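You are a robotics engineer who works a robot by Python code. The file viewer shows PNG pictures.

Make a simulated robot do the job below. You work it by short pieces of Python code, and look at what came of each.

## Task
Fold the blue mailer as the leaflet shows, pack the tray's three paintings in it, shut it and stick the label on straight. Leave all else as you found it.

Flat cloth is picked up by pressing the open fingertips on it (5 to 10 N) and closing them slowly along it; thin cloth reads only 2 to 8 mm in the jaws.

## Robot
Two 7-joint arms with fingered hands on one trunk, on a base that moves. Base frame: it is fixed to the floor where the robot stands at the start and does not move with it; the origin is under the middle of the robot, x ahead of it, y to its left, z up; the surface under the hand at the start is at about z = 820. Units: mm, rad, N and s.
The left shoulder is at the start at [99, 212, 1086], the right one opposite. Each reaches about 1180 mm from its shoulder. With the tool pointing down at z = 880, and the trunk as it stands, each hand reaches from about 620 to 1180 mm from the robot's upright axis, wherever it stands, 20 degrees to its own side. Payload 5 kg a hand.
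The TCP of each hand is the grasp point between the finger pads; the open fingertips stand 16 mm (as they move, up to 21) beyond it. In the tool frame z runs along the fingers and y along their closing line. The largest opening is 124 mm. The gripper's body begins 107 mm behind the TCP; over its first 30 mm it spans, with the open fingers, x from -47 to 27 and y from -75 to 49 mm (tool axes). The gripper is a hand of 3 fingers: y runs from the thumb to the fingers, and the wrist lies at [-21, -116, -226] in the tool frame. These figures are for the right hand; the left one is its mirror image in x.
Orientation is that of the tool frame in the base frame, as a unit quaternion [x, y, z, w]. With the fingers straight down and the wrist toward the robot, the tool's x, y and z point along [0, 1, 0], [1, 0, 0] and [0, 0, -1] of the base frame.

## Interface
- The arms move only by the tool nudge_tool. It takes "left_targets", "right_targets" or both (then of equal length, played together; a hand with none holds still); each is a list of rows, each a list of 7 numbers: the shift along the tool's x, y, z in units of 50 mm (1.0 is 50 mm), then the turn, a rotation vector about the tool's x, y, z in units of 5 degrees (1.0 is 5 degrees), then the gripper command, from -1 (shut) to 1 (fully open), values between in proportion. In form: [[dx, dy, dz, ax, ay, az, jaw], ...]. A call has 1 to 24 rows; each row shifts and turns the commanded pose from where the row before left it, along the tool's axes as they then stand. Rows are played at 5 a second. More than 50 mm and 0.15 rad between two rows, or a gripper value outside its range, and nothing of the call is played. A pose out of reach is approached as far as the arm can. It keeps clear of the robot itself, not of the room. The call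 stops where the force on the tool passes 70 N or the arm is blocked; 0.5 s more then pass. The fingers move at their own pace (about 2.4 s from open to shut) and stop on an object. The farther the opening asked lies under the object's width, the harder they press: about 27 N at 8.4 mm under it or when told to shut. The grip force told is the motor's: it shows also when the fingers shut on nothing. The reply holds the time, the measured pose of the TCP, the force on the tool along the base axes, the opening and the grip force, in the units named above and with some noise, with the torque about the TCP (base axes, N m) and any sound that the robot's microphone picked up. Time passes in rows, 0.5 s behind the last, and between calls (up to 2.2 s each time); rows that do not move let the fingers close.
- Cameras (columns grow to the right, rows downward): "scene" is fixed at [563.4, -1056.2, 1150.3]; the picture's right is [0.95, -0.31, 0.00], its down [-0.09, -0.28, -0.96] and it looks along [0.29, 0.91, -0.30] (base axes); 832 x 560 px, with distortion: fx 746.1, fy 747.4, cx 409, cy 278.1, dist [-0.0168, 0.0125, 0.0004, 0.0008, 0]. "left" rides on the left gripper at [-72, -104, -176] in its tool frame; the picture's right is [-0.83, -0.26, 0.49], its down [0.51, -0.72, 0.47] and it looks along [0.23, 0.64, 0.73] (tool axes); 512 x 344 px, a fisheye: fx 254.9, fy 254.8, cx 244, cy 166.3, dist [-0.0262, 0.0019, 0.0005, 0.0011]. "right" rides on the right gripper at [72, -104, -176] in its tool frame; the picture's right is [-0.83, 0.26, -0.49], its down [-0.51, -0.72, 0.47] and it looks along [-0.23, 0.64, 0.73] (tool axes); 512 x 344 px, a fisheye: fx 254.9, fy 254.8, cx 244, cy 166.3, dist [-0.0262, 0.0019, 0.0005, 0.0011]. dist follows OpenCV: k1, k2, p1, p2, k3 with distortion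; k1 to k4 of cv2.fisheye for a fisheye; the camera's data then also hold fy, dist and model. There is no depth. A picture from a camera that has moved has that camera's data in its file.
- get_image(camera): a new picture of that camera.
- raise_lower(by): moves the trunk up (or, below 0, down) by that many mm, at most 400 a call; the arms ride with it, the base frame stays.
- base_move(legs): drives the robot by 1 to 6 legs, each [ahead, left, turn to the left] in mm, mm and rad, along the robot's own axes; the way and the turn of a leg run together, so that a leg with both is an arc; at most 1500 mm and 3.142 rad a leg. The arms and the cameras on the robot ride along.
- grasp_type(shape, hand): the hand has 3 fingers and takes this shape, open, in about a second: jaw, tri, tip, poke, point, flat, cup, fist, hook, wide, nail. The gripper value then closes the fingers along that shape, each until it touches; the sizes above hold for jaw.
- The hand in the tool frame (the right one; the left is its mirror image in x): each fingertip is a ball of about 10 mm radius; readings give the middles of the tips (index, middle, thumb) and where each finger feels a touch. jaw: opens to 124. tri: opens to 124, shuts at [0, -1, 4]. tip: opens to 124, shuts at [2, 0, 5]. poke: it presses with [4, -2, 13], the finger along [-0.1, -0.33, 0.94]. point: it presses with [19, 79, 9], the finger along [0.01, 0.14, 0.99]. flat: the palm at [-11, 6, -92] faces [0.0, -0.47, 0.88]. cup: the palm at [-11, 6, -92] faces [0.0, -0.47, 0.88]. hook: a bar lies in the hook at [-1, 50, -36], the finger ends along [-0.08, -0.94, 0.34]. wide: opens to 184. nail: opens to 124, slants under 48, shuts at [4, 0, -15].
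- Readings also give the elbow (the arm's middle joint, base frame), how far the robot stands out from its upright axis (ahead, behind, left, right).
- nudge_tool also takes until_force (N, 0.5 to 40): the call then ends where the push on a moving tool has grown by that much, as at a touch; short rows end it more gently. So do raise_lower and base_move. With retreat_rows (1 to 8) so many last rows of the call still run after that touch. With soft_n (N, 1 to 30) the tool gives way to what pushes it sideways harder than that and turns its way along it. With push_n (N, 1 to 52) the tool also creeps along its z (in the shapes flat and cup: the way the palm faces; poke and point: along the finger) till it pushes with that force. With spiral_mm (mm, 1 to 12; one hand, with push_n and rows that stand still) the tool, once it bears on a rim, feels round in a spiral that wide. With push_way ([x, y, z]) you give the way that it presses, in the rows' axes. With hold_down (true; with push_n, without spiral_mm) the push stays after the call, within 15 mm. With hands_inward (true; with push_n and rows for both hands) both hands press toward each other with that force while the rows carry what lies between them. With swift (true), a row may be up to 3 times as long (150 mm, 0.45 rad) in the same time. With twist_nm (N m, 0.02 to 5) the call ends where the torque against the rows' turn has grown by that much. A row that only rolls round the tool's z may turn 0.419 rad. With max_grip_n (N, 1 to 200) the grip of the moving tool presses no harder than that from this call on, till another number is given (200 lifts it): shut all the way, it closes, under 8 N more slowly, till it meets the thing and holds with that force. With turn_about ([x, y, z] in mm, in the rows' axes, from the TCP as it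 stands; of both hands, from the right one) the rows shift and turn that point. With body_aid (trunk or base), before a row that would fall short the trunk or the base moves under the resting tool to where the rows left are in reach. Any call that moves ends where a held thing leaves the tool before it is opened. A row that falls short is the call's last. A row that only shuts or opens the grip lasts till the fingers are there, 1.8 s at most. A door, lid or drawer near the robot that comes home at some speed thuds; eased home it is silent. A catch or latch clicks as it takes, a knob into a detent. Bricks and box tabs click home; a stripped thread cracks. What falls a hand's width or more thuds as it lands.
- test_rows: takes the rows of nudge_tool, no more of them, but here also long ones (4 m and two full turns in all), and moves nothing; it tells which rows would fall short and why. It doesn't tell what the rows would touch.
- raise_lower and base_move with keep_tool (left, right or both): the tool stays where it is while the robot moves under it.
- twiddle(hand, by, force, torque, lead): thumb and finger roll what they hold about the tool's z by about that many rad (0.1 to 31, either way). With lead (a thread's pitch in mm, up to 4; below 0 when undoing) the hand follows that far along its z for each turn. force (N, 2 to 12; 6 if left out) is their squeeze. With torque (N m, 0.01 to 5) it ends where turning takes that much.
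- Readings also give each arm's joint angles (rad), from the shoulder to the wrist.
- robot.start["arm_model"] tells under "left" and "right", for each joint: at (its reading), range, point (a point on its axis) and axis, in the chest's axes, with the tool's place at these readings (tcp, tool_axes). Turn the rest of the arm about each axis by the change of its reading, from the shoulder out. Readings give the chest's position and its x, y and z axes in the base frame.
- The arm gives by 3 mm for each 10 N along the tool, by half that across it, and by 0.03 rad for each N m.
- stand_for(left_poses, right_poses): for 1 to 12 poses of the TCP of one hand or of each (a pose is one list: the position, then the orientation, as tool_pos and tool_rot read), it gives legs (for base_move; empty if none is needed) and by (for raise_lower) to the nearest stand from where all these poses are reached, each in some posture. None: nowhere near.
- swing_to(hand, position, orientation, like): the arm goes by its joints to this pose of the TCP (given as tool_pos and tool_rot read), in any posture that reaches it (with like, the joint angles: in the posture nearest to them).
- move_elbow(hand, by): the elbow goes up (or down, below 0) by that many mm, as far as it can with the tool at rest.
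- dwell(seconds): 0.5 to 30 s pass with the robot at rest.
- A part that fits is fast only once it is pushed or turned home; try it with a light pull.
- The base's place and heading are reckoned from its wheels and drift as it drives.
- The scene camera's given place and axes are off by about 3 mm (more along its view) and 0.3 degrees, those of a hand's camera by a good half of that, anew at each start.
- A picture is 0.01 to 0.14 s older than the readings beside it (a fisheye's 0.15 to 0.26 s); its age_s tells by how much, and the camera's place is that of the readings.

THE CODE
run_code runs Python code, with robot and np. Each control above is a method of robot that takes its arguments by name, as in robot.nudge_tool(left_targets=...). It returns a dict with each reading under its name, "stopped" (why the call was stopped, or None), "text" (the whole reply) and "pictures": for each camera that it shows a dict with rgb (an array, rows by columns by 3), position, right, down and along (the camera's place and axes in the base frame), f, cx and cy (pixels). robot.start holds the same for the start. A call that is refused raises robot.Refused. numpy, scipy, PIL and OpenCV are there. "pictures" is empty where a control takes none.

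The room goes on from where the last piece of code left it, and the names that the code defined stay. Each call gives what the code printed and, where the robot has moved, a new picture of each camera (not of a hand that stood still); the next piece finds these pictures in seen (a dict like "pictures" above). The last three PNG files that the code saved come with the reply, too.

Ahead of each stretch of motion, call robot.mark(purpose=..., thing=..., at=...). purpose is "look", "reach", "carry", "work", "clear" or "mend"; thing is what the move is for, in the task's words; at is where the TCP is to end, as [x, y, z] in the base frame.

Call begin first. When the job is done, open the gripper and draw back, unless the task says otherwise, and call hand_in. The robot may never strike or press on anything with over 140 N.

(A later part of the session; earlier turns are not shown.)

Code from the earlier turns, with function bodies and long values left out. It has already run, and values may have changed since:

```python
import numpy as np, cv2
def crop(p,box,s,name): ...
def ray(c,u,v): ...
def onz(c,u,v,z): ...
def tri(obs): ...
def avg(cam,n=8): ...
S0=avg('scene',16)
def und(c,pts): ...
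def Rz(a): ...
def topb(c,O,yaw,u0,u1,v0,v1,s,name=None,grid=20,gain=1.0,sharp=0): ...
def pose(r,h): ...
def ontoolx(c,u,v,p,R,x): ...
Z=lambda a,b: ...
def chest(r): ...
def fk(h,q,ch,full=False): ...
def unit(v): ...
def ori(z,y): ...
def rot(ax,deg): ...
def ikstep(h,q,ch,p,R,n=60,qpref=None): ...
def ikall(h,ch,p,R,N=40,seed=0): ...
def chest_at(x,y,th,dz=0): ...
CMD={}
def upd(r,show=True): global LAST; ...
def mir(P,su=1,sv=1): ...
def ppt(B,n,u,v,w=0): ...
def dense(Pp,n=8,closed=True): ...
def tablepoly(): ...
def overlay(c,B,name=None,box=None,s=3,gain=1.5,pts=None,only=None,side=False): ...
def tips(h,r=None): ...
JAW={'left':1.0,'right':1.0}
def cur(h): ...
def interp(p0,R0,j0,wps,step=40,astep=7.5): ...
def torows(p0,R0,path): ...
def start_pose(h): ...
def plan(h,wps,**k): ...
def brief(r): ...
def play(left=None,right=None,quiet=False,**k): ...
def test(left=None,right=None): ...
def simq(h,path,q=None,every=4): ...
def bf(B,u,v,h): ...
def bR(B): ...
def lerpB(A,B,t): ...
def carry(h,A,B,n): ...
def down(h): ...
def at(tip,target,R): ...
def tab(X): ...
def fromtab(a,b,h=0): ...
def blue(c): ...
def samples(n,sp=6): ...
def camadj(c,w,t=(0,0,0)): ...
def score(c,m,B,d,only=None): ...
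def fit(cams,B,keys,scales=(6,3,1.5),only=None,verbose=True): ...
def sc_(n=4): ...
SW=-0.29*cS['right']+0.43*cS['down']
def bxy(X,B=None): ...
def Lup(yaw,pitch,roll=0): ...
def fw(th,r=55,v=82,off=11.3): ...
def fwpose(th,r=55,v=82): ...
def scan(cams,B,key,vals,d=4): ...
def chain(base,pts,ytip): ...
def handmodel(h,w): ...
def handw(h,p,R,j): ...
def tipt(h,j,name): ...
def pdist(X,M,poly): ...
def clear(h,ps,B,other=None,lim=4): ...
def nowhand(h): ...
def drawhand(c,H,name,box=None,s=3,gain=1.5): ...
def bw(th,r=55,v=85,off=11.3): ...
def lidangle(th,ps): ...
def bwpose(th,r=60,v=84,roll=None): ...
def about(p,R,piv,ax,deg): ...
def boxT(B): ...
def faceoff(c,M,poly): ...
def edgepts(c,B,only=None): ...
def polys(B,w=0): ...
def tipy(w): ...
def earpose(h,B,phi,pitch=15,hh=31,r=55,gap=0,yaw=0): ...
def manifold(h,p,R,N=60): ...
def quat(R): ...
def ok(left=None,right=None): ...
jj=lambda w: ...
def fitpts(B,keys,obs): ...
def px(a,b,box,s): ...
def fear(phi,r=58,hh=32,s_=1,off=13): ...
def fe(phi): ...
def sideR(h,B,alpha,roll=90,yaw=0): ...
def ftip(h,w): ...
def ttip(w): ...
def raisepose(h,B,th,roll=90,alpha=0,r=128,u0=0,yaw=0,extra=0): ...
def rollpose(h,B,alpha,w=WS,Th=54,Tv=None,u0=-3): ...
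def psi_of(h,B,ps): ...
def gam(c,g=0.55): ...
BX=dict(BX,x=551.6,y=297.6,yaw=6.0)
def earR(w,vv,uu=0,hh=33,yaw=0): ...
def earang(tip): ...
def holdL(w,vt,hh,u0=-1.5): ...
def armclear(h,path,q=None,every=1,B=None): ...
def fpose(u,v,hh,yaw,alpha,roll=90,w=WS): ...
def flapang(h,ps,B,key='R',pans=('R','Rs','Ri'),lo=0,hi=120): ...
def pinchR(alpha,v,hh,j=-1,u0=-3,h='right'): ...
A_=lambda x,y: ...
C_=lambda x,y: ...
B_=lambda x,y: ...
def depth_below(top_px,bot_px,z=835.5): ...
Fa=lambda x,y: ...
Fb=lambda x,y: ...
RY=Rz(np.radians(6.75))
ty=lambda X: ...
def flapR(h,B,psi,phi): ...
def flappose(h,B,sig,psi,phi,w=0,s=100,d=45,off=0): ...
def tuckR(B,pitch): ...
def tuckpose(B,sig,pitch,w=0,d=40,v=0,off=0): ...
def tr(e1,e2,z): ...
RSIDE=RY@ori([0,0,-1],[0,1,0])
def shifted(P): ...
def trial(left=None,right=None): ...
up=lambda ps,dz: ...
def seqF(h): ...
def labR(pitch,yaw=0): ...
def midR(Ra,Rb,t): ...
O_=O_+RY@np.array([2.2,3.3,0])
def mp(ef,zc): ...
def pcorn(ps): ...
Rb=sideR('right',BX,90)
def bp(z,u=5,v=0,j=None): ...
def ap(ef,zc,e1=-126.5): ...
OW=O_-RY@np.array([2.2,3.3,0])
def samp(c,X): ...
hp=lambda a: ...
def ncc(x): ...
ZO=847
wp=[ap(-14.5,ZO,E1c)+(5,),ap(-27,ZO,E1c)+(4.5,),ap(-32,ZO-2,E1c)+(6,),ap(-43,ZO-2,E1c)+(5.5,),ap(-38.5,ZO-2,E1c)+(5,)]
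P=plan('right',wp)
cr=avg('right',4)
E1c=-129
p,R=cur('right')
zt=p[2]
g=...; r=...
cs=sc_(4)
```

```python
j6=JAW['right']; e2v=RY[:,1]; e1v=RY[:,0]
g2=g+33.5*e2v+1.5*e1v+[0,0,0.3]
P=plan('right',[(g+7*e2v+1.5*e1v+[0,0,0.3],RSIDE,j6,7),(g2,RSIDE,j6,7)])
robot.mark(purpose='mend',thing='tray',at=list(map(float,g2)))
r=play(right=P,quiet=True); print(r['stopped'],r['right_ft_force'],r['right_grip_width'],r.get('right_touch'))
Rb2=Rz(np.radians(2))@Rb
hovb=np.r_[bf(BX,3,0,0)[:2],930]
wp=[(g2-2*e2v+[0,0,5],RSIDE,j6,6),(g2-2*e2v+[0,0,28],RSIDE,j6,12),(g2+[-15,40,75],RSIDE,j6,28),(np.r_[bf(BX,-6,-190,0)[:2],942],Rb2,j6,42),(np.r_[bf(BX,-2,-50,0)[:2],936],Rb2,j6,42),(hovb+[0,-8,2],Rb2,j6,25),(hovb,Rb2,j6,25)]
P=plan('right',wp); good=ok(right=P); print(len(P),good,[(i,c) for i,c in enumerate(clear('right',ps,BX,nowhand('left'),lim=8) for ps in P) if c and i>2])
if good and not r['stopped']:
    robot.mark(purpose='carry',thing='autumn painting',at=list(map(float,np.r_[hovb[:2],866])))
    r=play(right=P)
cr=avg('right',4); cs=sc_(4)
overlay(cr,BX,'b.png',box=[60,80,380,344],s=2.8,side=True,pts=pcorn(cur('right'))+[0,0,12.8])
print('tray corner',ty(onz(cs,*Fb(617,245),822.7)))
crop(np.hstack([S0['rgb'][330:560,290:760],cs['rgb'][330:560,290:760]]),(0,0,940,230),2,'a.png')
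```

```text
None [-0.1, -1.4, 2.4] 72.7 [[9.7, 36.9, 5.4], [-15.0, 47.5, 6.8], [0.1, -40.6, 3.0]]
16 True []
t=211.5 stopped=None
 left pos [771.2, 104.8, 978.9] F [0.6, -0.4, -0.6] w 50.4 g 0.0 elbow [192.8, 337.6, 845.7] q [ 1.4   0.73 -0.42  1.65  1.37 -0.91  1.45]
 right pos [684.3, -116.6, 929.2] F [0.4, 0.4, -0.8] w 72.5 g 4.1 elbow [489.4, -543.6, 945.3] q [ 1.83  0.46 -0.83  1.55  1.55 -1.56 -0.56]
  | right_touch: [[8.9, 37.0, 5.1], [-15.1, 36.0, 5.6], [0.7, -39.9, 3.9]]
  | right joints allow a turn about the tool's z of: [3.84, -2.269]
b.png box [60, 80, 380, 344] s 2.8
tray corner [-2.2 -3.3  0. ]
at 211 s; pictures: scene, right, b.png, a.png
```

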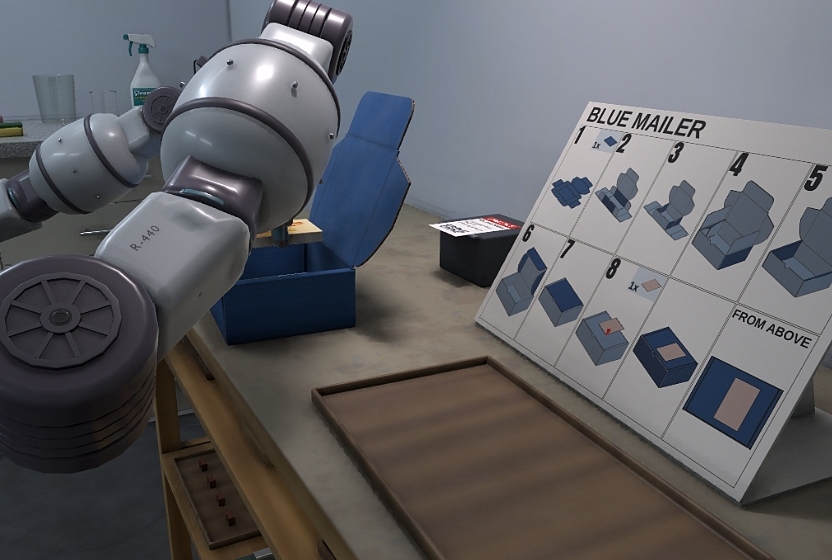

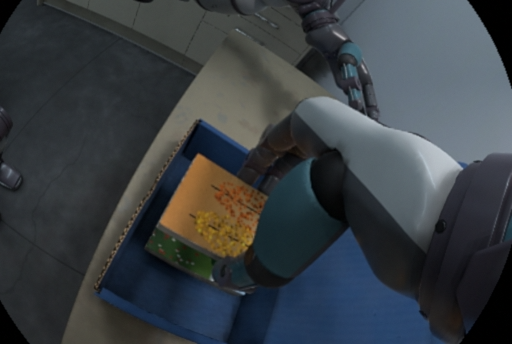

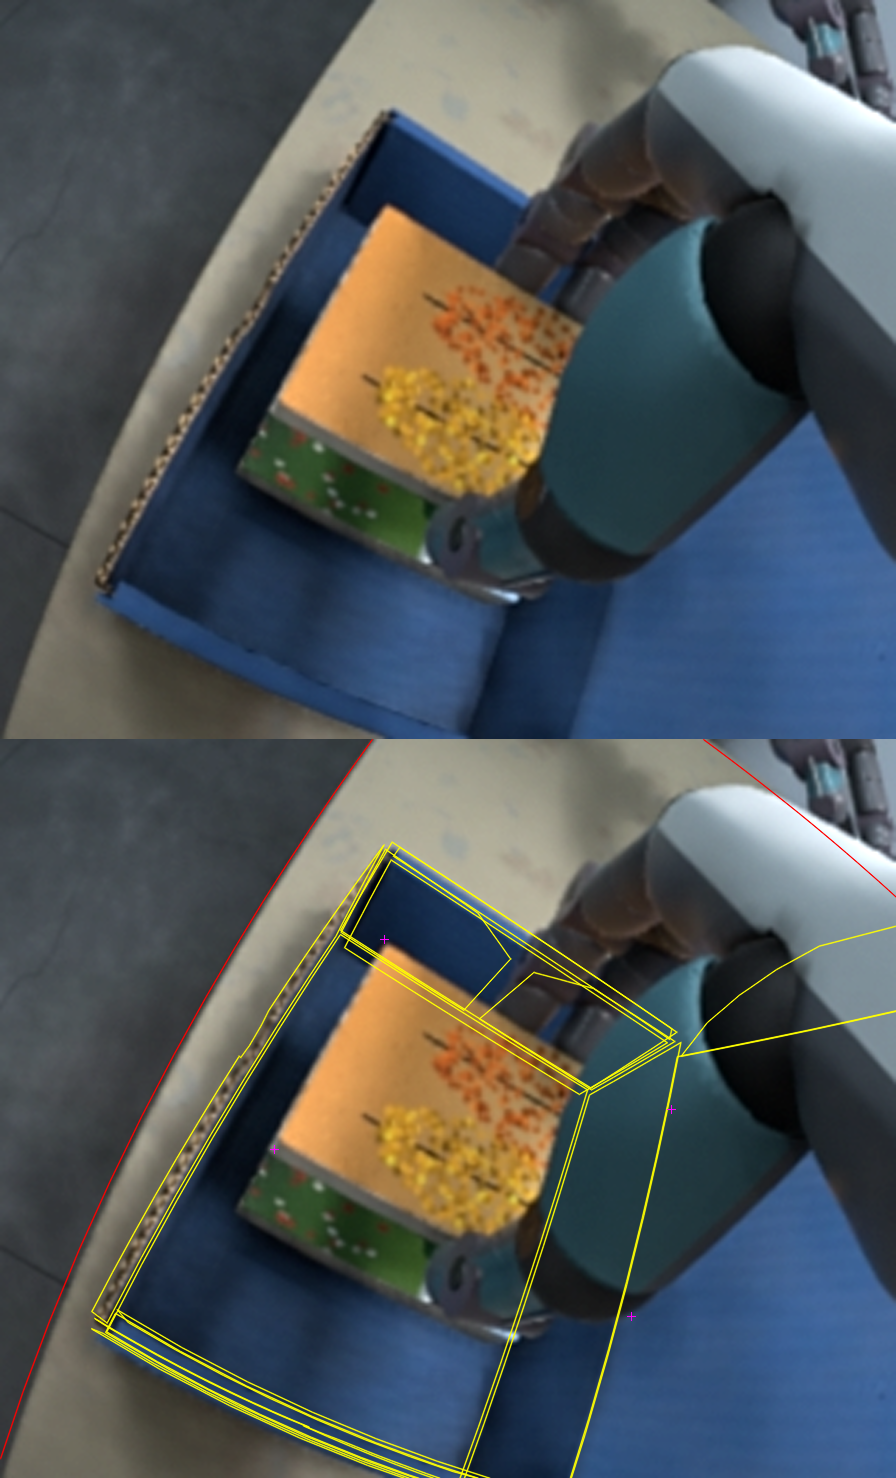

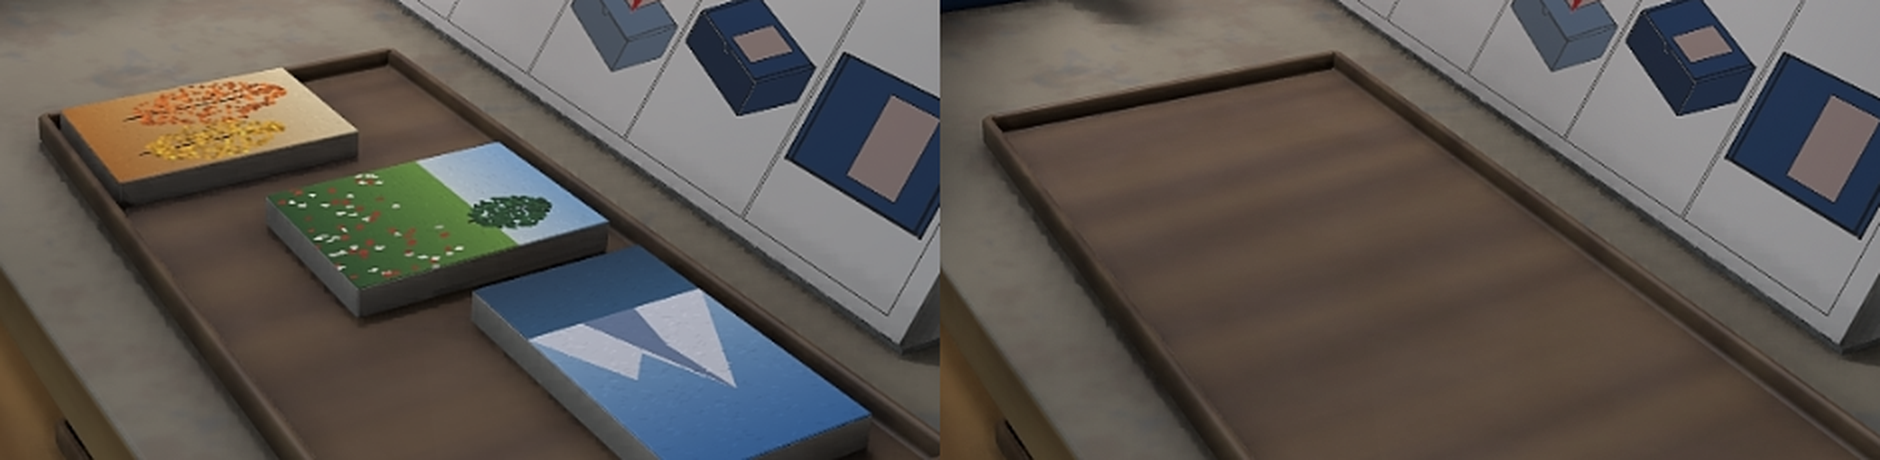

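```python
Rb=Rb2
r=play(right=plan('right',[bp(912,3)+(10,),bp(880,3)+(17,),bp(868.5,3)+(6,)]),quiet=True); print(r['stopped'],r['right_ft_force'],cur('right')[0])
r=play(right=plan('right',[bp(865,3)+(2,)]),until_force=3,quiet=True); print(r['right_ft_force'],cur('right')[0])
r=play(right=[(start_pose('right')[0],Rb,jj(92))],quiet=True); print(r['right_grip_width'],r['stopped'])
cr=avg('right',6); cl=avg('left',6); cs=sc_(6)
topb(cr,bf(BX,0,0,39.7),np.radians(BX['yaw']),-100,100,-130,130,3,'a.png',grid=20,gain=1.5)
Bh=fit([cr,cl],BX,['x','y','yaw','D','DL'])
overlay(cl,Bh,'c.png',box=[150,180,450,344],s=4,side=True)
overlay(cr,Bh,'b.png',box=[0,0,512,344],s=2,side=True)
```

```text
None [0.0, -0.3, -1.1] [ 685.7 -116.4  866.4]
t=214.2 stopped=stopped in row 2 (right hand): the force on the tool changed by as much as was asked; the commanded pose now lies on the row's line, as far along as the tool got
 left pos [771.0, 104.9, 978.8] F [-0.1, -0.6, 0.1] w 50.4 g 0.0 elbow [192.8, 337.6, 845.7] q [ 1.4   0.73 -0.42  1.65  1.37 -0.91  1.45]
 right pos [685.0, -117.0, 866.9] F [0.2, -0.6, 2.0] w 72.4 g 4.2 elbow [476.1, -552.0, 913.3] q [ 1.74  0.47 -0.84  1.57  1.5  -1.51 -0.6 ]
  | right_touch: [[9.3, 36.4, 4.8], [-15.3, 36.1, 5.0], [0.1, -38.8, 4.0]]
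  | right joints allow a turn about the tool's z of: [3.491, -2.443]
  | stopped in row 2 (right hand): the force on the tool changed by as much as was asked; the commanded pose now lies on the row's line, as far along as the tool got
[0.2, -0.6, 2.0] [ 685.  -117.   866.9]
74.2 None
{'x': 683.5, 'y': -118.7, 'yaw': 5.3, 'D': -21.0, 'DL': -7.8} score 187
c.png box [150, 180, 450, 344] s 4
b.png box [0, 0, 512, 344] s 2
at 215 s; pictures: scene, right, a.png, c.png, b.png
```

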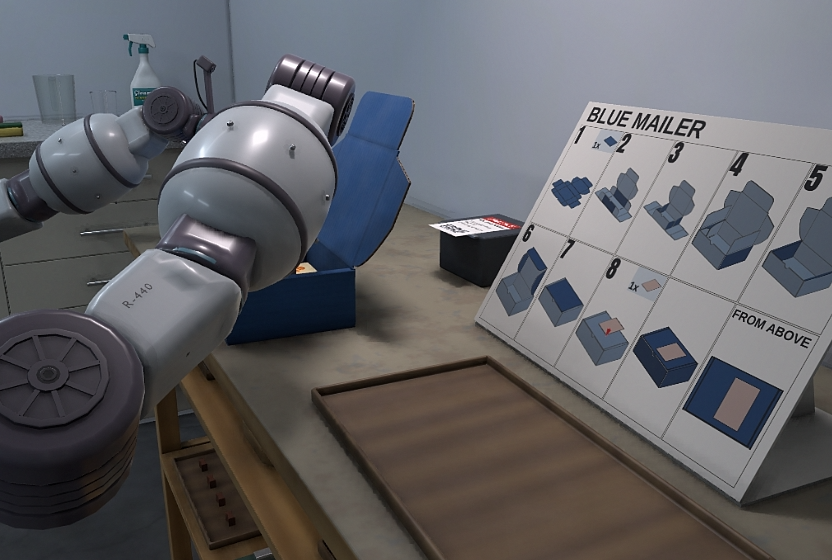

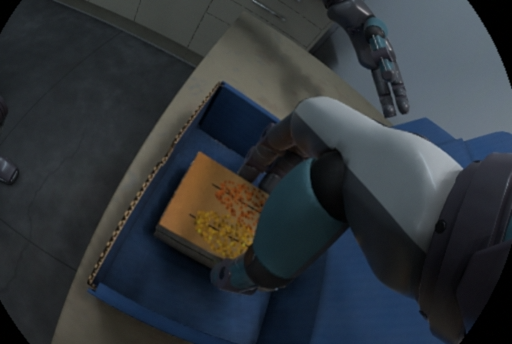

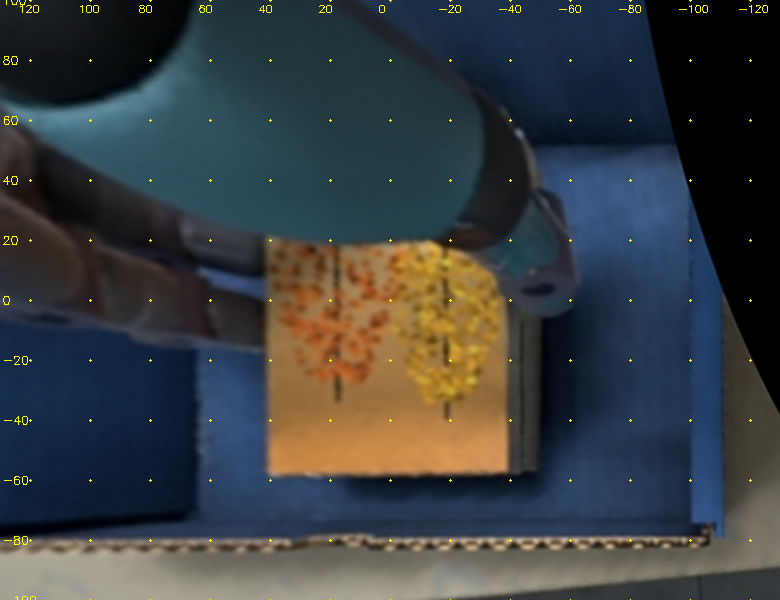

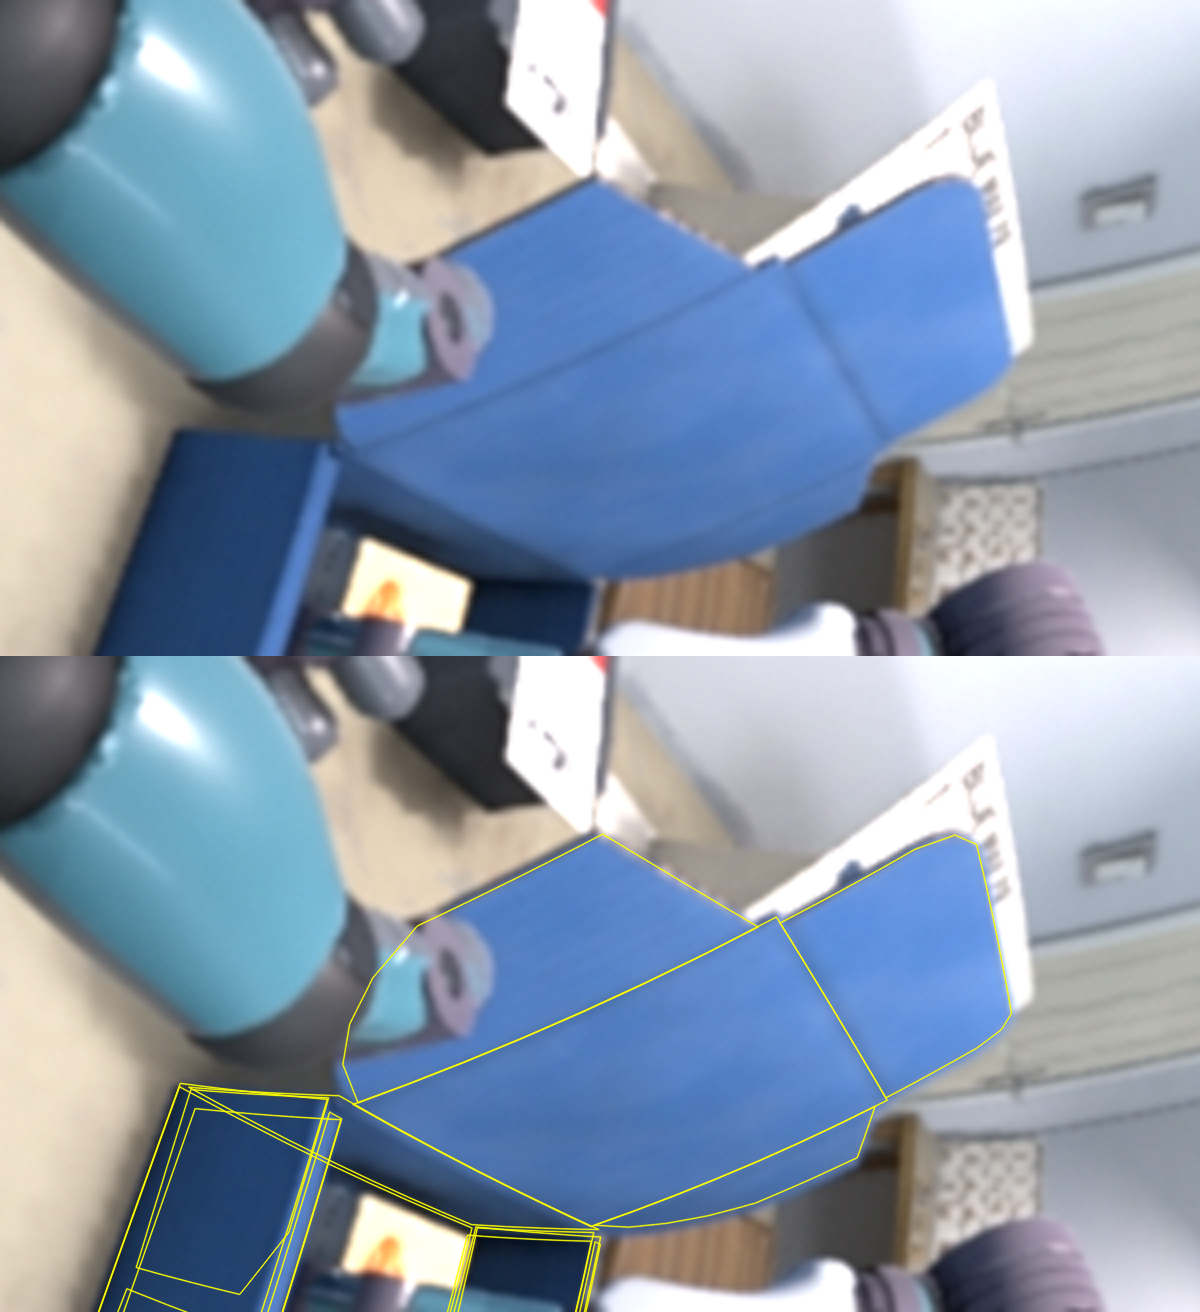

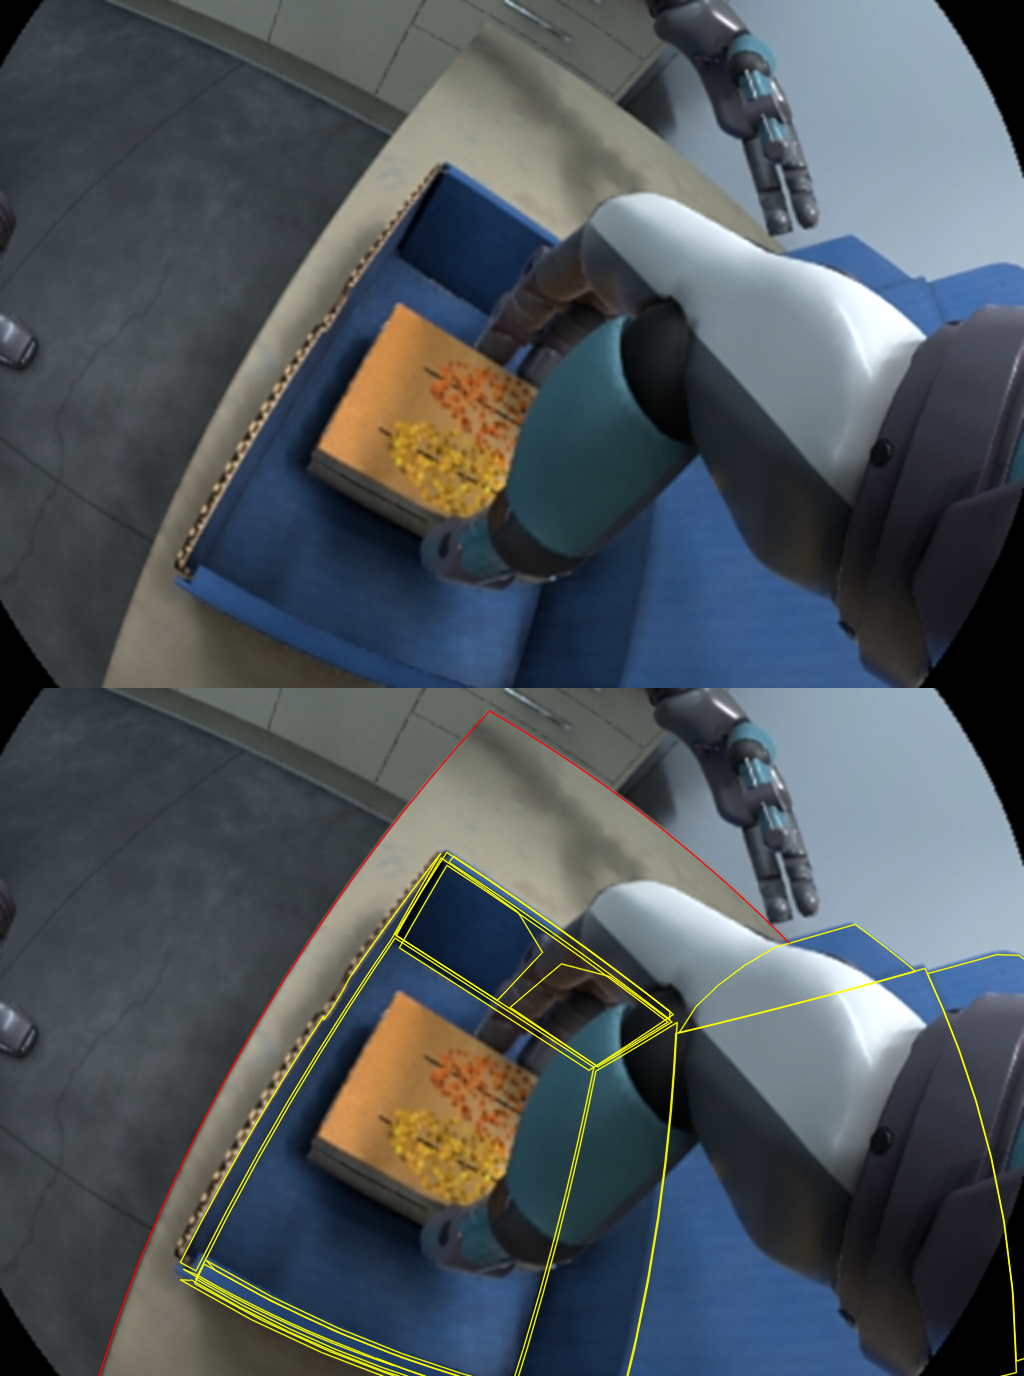

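```python
BX.update(x=682.5,y=-118,yaw=5.0,D=-21.2,DL=-8)
p,R=start_pose('right'); Rt=tuckR(BX,0)
wpT=[(p+[0,0,15],R,jj(92),15),(p+[0,0,60],R,jj(92),25),(bf(BX,25,0,200),midR(R,Rt,0.6),jj(65)),(bf(BX,85,0,290),Rt,jj(50)),tuckpose(BX,0,0,50,d=95)+(30,),tuckpose(BX,0,0,50,d=60)+(18,),tuckpose(BX,0,0,50,d=42)+(9,)]
PT1=[(p,R,jj(92))]+interp(p,R,jj(92),wpT)
HL=nowhand('left')
print(len(PT1),ok(right=PT1),[(i,c) for i,c in enumerate(clear('right',ps,BX,HL,lim=8) for ps in PT1) if c])
PF=[tuckpose(BX,sg,0.6*sg,0,d=42) for sg in np.arange(10,111,10)]
print(ok(right=[PT1[-1]]+PF))
for sg,ps in zip(np.arange(10,111,10),PF): print(sg,[c for c in clear('right',ps,dict(BX,T=sg),HL,lim=10) if 'tip-T' not in c])
print([a[:3] for a in armclear('right',PT1+PF)][::4])
```

```text
25 True []
True
10 ['index-T 2', 'middle-T 2', 'thumb-T 2']
20 ['index-T 2', 'middle-T 3', 'thumb-T 1']
30 ['index-T 3', 'middle-T 4', 'thumb-T 1']
40 ['index-T 3', 'middle-T 4', 'thumb-T 1']
50 ['index-T 4', 'middle-T 4', 'thumb-T 0']
60 ['index-T 4', 'middle-T 5', 'thumb-T -0']
70 ['index-T 4', 'middle-T 5', 'thumb-T -1']
80 ['index-T 5', 'middle-T 5', 'thumb-T -1']
90 ['index-T 5', 'middle-T 5', 'thumb-T -2']
100 ['index-T 5', 'middle-T 5', 'thumb-T -4']
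110 ['index-T 5', 'middle-T 5', 'thumb-T -5']
[(0, 94, array([ 1.74,  0.48, -0.84,  1.57,  1.5 , -1.5 , -0.6 ])), (4, 124, array([ 1.82,  0.48, -0.82,  1.59,  1.49, -1.53, -0.43])), (8, 144, array([ 1.88,  0.5 , -0.84,  1.7 ,  1.26, -1.51,  0.09])), (12, 166, array([ 1.99,  0.47, -0.88,  1.71,  1.03, -1.65,  0.57])), (16, 218, array([ 2.16,  0.35, -0.96,  1.52,  0.87, -1.85,  0.94])), (20, 234, array([ 2.21,  0.26, -0.95,  1.2 ,  0.8 , -1.72,  0.76])), (24, 199, array([ 2.13,  0.3 , -0.96,  1.34,  0.79, -1.72,  0.83])), (28, 172, array([ 2.03,  0.44, -1.03,  1.74,  0.47, -1.6 ,  1.03])), (32, 151, array([ 1.92,  0.54, -1.17,  1.97, -0.01, -1.49,  1.23]))]
at 215 s; pictures: scene
```

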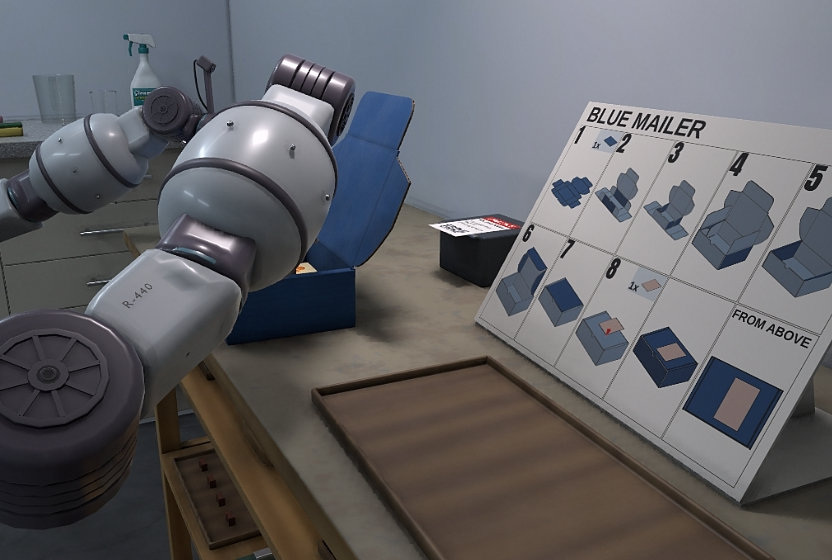

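```python
robot.mark(purpose='clear',thing='autumn painting',at=list(map(float,p+[0,0,60])))
r=play(right=PT1[:1],quiet=True); print(r['right_grip_width'])
if r['right_grip_width']>88:
    robot.mark(purpose='reach',thing='tuck flap of the blue mailer',at=list(map(float,PT1[-1][0])))
    r=play(right=PT1[1:])
cr=avg('right',4); cl=avg('left',4); cs=sc_(4)
overlay(cl,BX,'c.png',box=[150,130,480,344],s=3,side=True,pts=tips('right'))
overlay(cr,BX,'b.png',box=[0,0,512,344],s=2,side=True)
```

```text
91.2
t=221.1 stopped=None
 left pos [771.1, 105.0, 978.9] F [0.2, -0.6, 0.8] w 50.4 g 0.2 elbow [192.1, 335.9, 842.1] q [ 1.4   0.73 -0.42  1.65  1.37 -0.91  1.45]
 right pos [837.4, -104.9, 1069.6] F [-0.4, 0.7, 0.1] w 50.1 g 0.1 elbow [524.6, -471.8, 1083.4] q [ 2.16  0.32 -1.02  1.34  0.83 -1.7   0.86]
  | right joints allow a turn about the tool's z of: [1.571, -1.92]
c.png box [150, 130, 480, 344] s 3
b.png box [0, 0, 512, 344] s 2
at 221 s; pictures: scene, right, c.png, b.png
```

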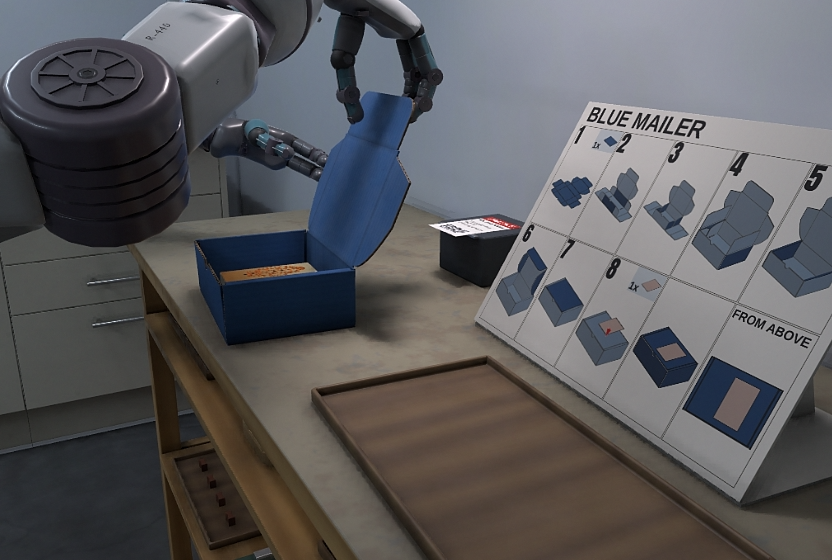

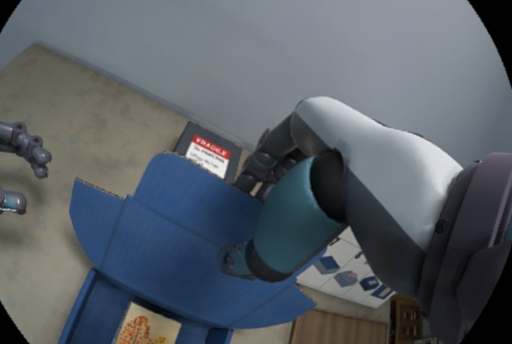

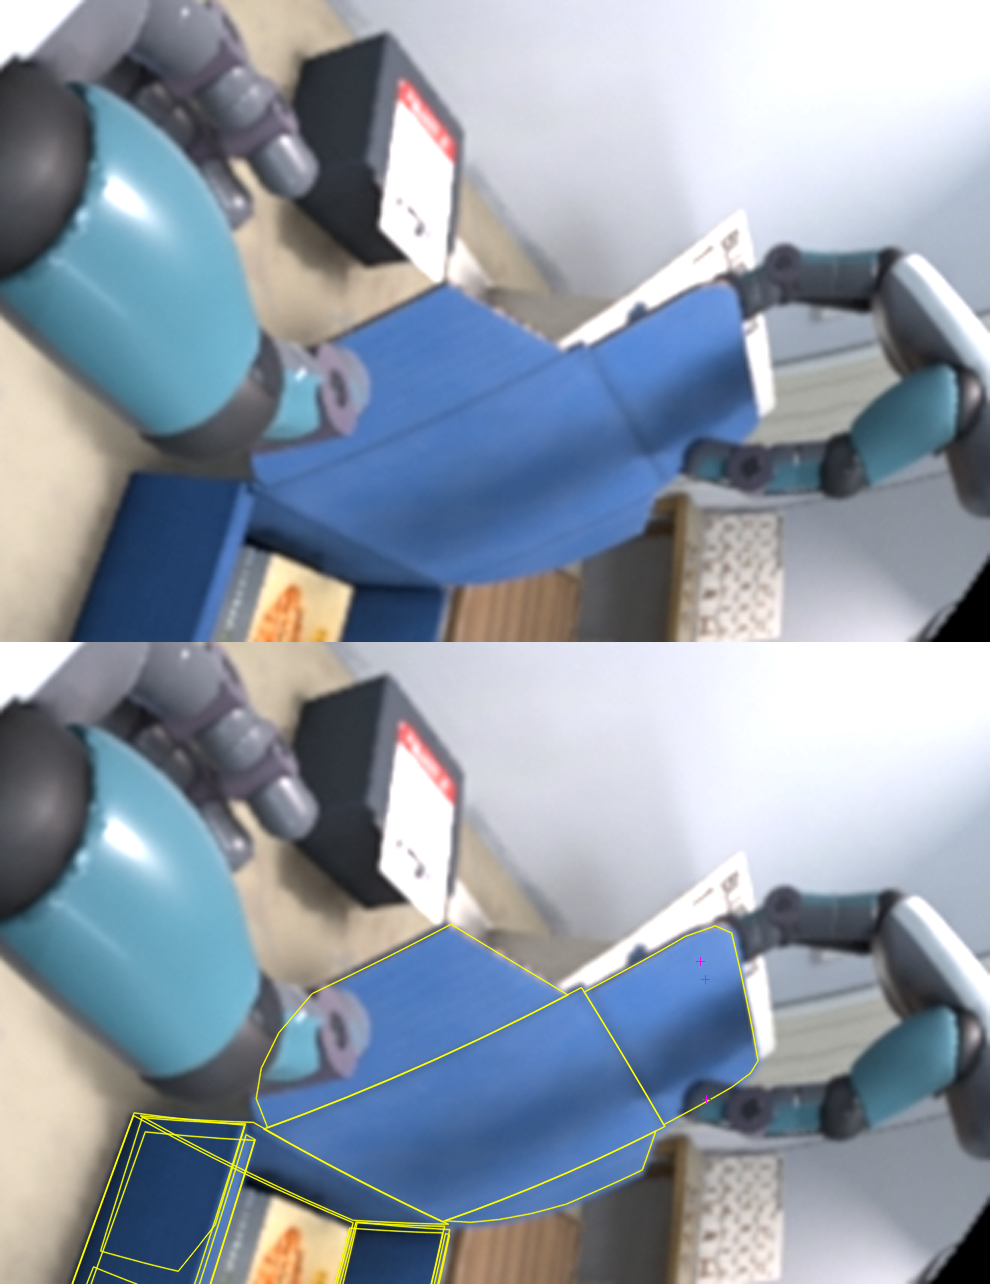

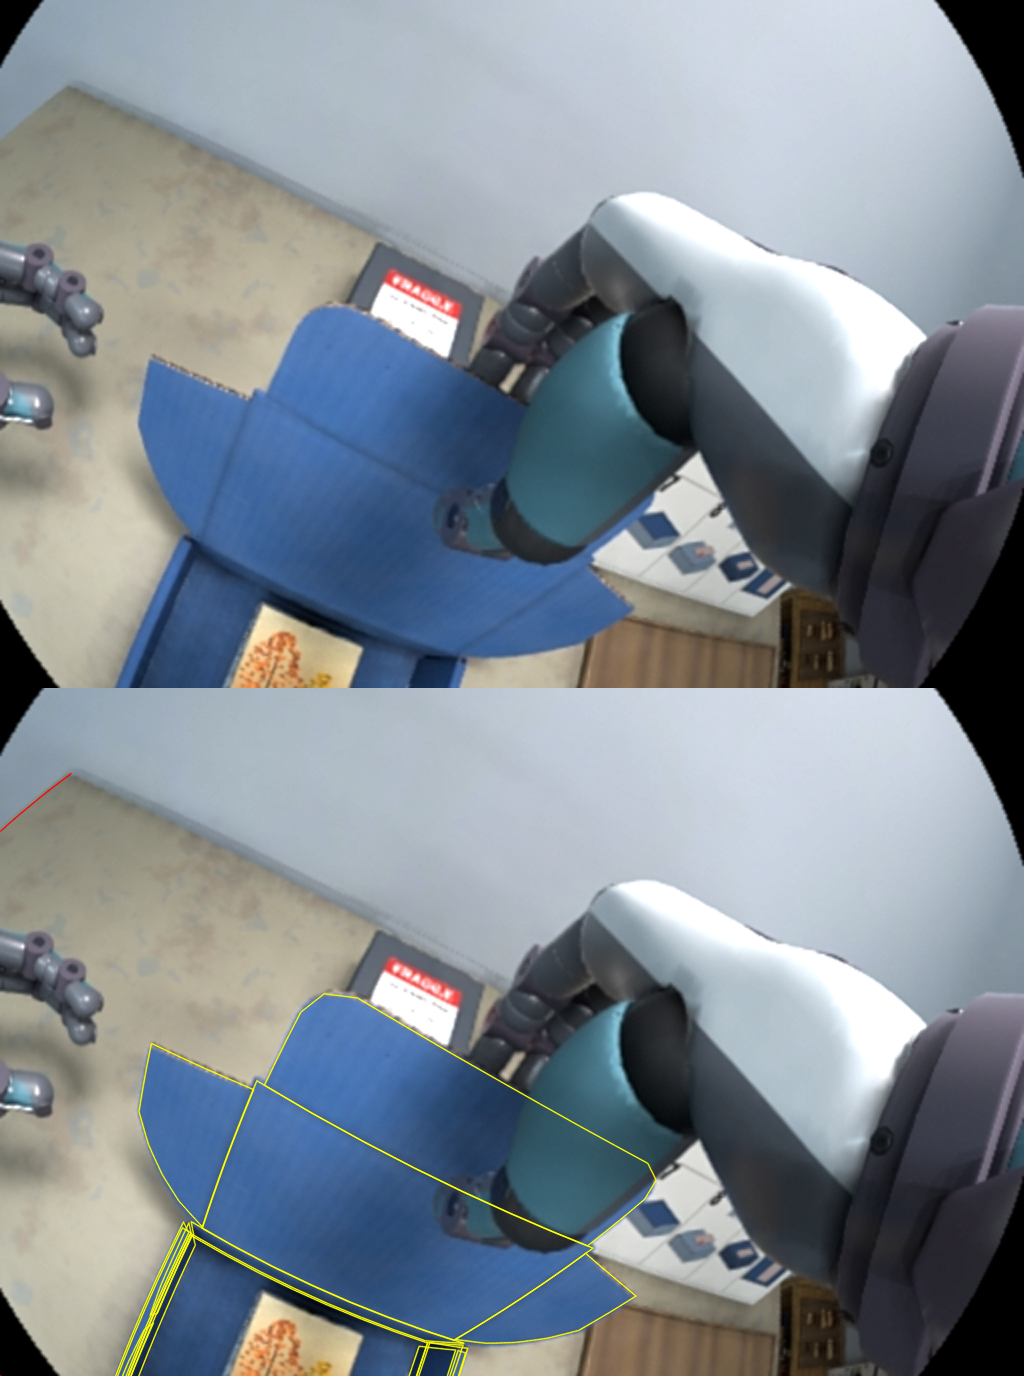

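```python
Bh=fit([cr,cl],BX,['x','y','yaw','D','DL','DR','T']); BX.update({k:Bh[k] for k in ('x','y','yaw','D','DL','DR','T')})
Bs=fit([cs],BX,['x','y','z','yaw'])
ST=np.array([BX[k]-Bs[k] for k in 'xyz']); print('scene shift',ST)
def sc2(n=4): return camadj(avg('scene',n),SW,ST)
cs=sc2(4); overlay(cs,BX,'a.png',s=None,side=True,pts=np.vstack([tips('right'),tips('left')]))
```

```text
{'x': 682.4, 'y': -117.3, 'yaw': 4.8, 'D': -20.7, 'DL': -8.6, 'DR': -1.6, 'T': -2.7} score 205
{'x': 683.3, 'y': -129.3, 'z': 821.9, 'yaw': 4.5} score 221
scene shift [-0.96 11.95 -1.19]
a.png box [168, 66, 438, 369] s 3.3
at 221 s; pictures: a.png
```

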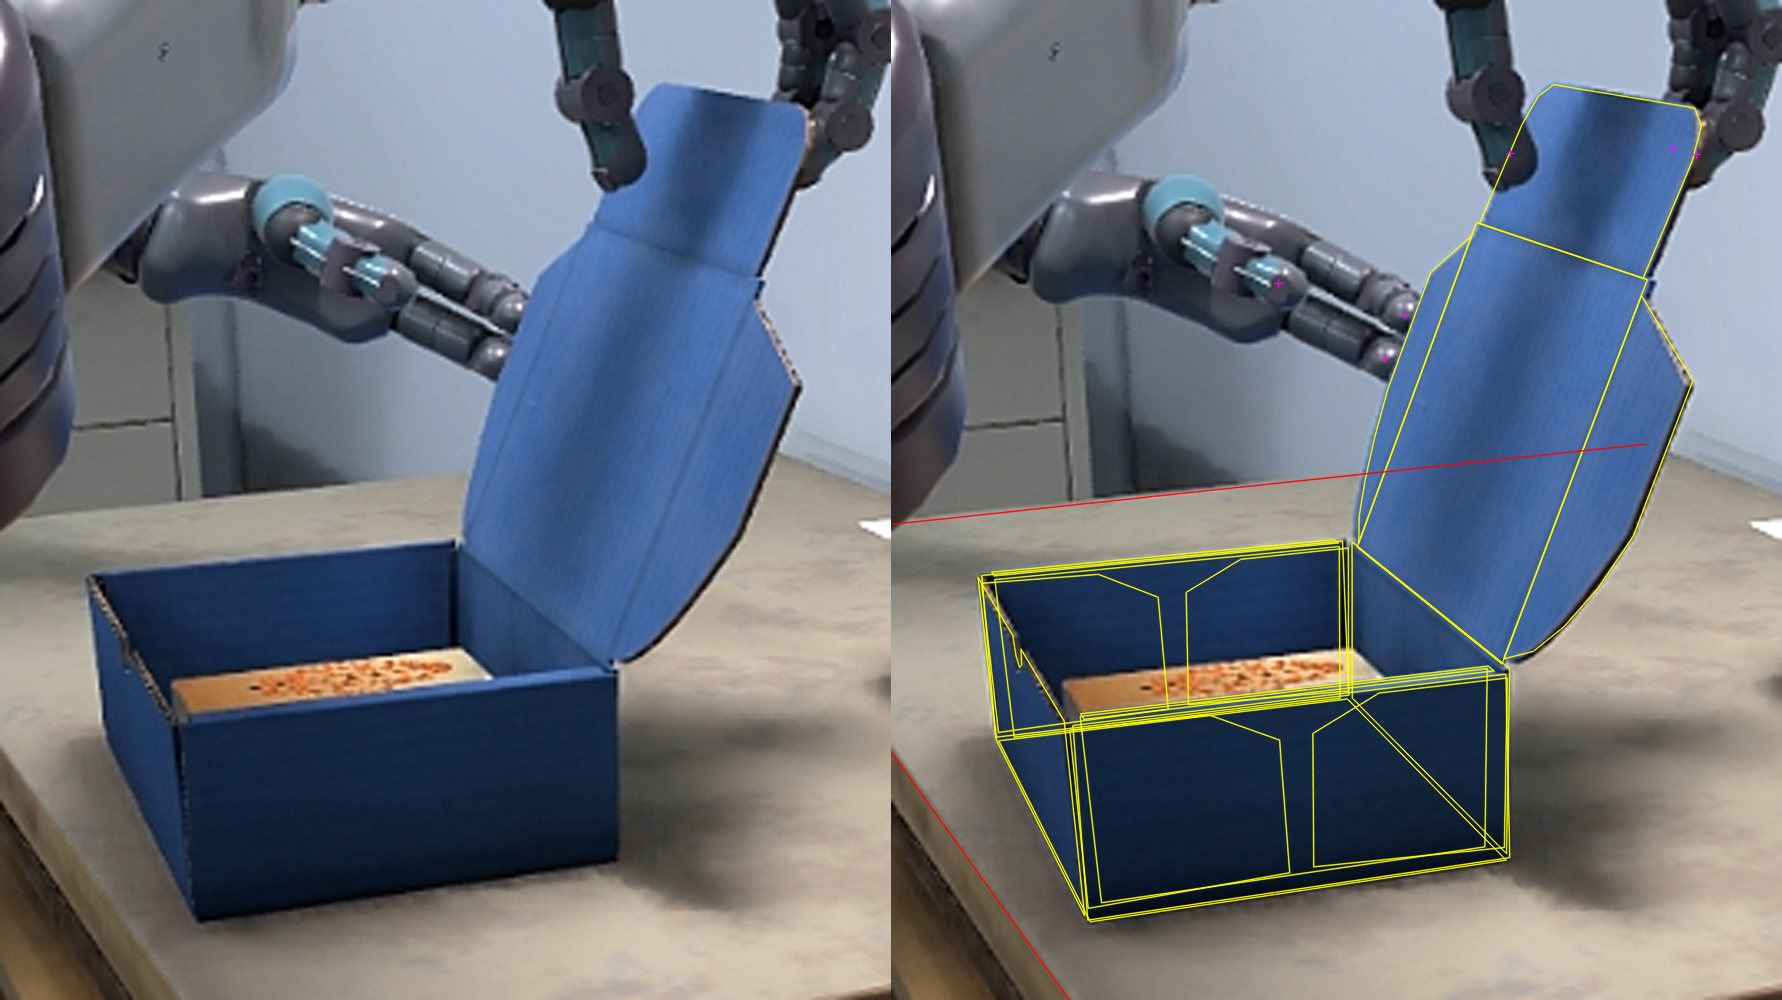

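```python
BX.update(D=-21.2,T=0,DR=0)
p,R=start_pose('right')
PF=[(p,R,-1),(p,R,-1)]+[tuckpose(BX,sg,0.72*sg,0,d=42) for sg in (8,16,25,34,43,52)]
robot.mark(purpose='work',thing='tuck flap of the blue mailer',at=list(map(float,tuckpose(BX,110,79,0,d=42)[0])))
r=play(right=PF,max_grip_n=16)
cs=sc2(4); cl=avg('left',4); cr=avg('right',4)
B1=fit([cs,cl],dict(BX,T=52),['x','y','yaw','D','T'])
overlay(cs,B1,'a.png',s=None,side=True,pts=tips('right'))
```

```text
t=224.8 stopped=None
 left pos [770.2, 104.1, 980.6] F [-0.7, 0.4, 0.0] w 50.4 g 0.1 elbow [191.1, 338.6, 844.7] q [ 1.4   0.73 -0.42  1.65  1.37 -0.91  1.44]
 right pos [796.8, -108.4, 1074.9] F [1.8, 0.7, 9.0] w 0.0 g 15.6 elbow [502.3, -560.0, 1028.4] q [ 2.03  0.51 -1.15  1.88  0.26 -1.52  1.18]
  | right_touch: [[8.6, 2.5, 3.0], [-16.8, 2.2, 2.4], [0.2, -2.4, 5.6]]
  | right joints allow a turn about the tool's z of: [0.698, -4.189]
{'x': 686.0, 'y': -117.7, 'yaw': 4.4, 'D': -14.9, 'T': 35.9} score 344
a.png box [172, 60, 427, 369] s 3.24
at 225 s; pictures: scene, right, a.png
```

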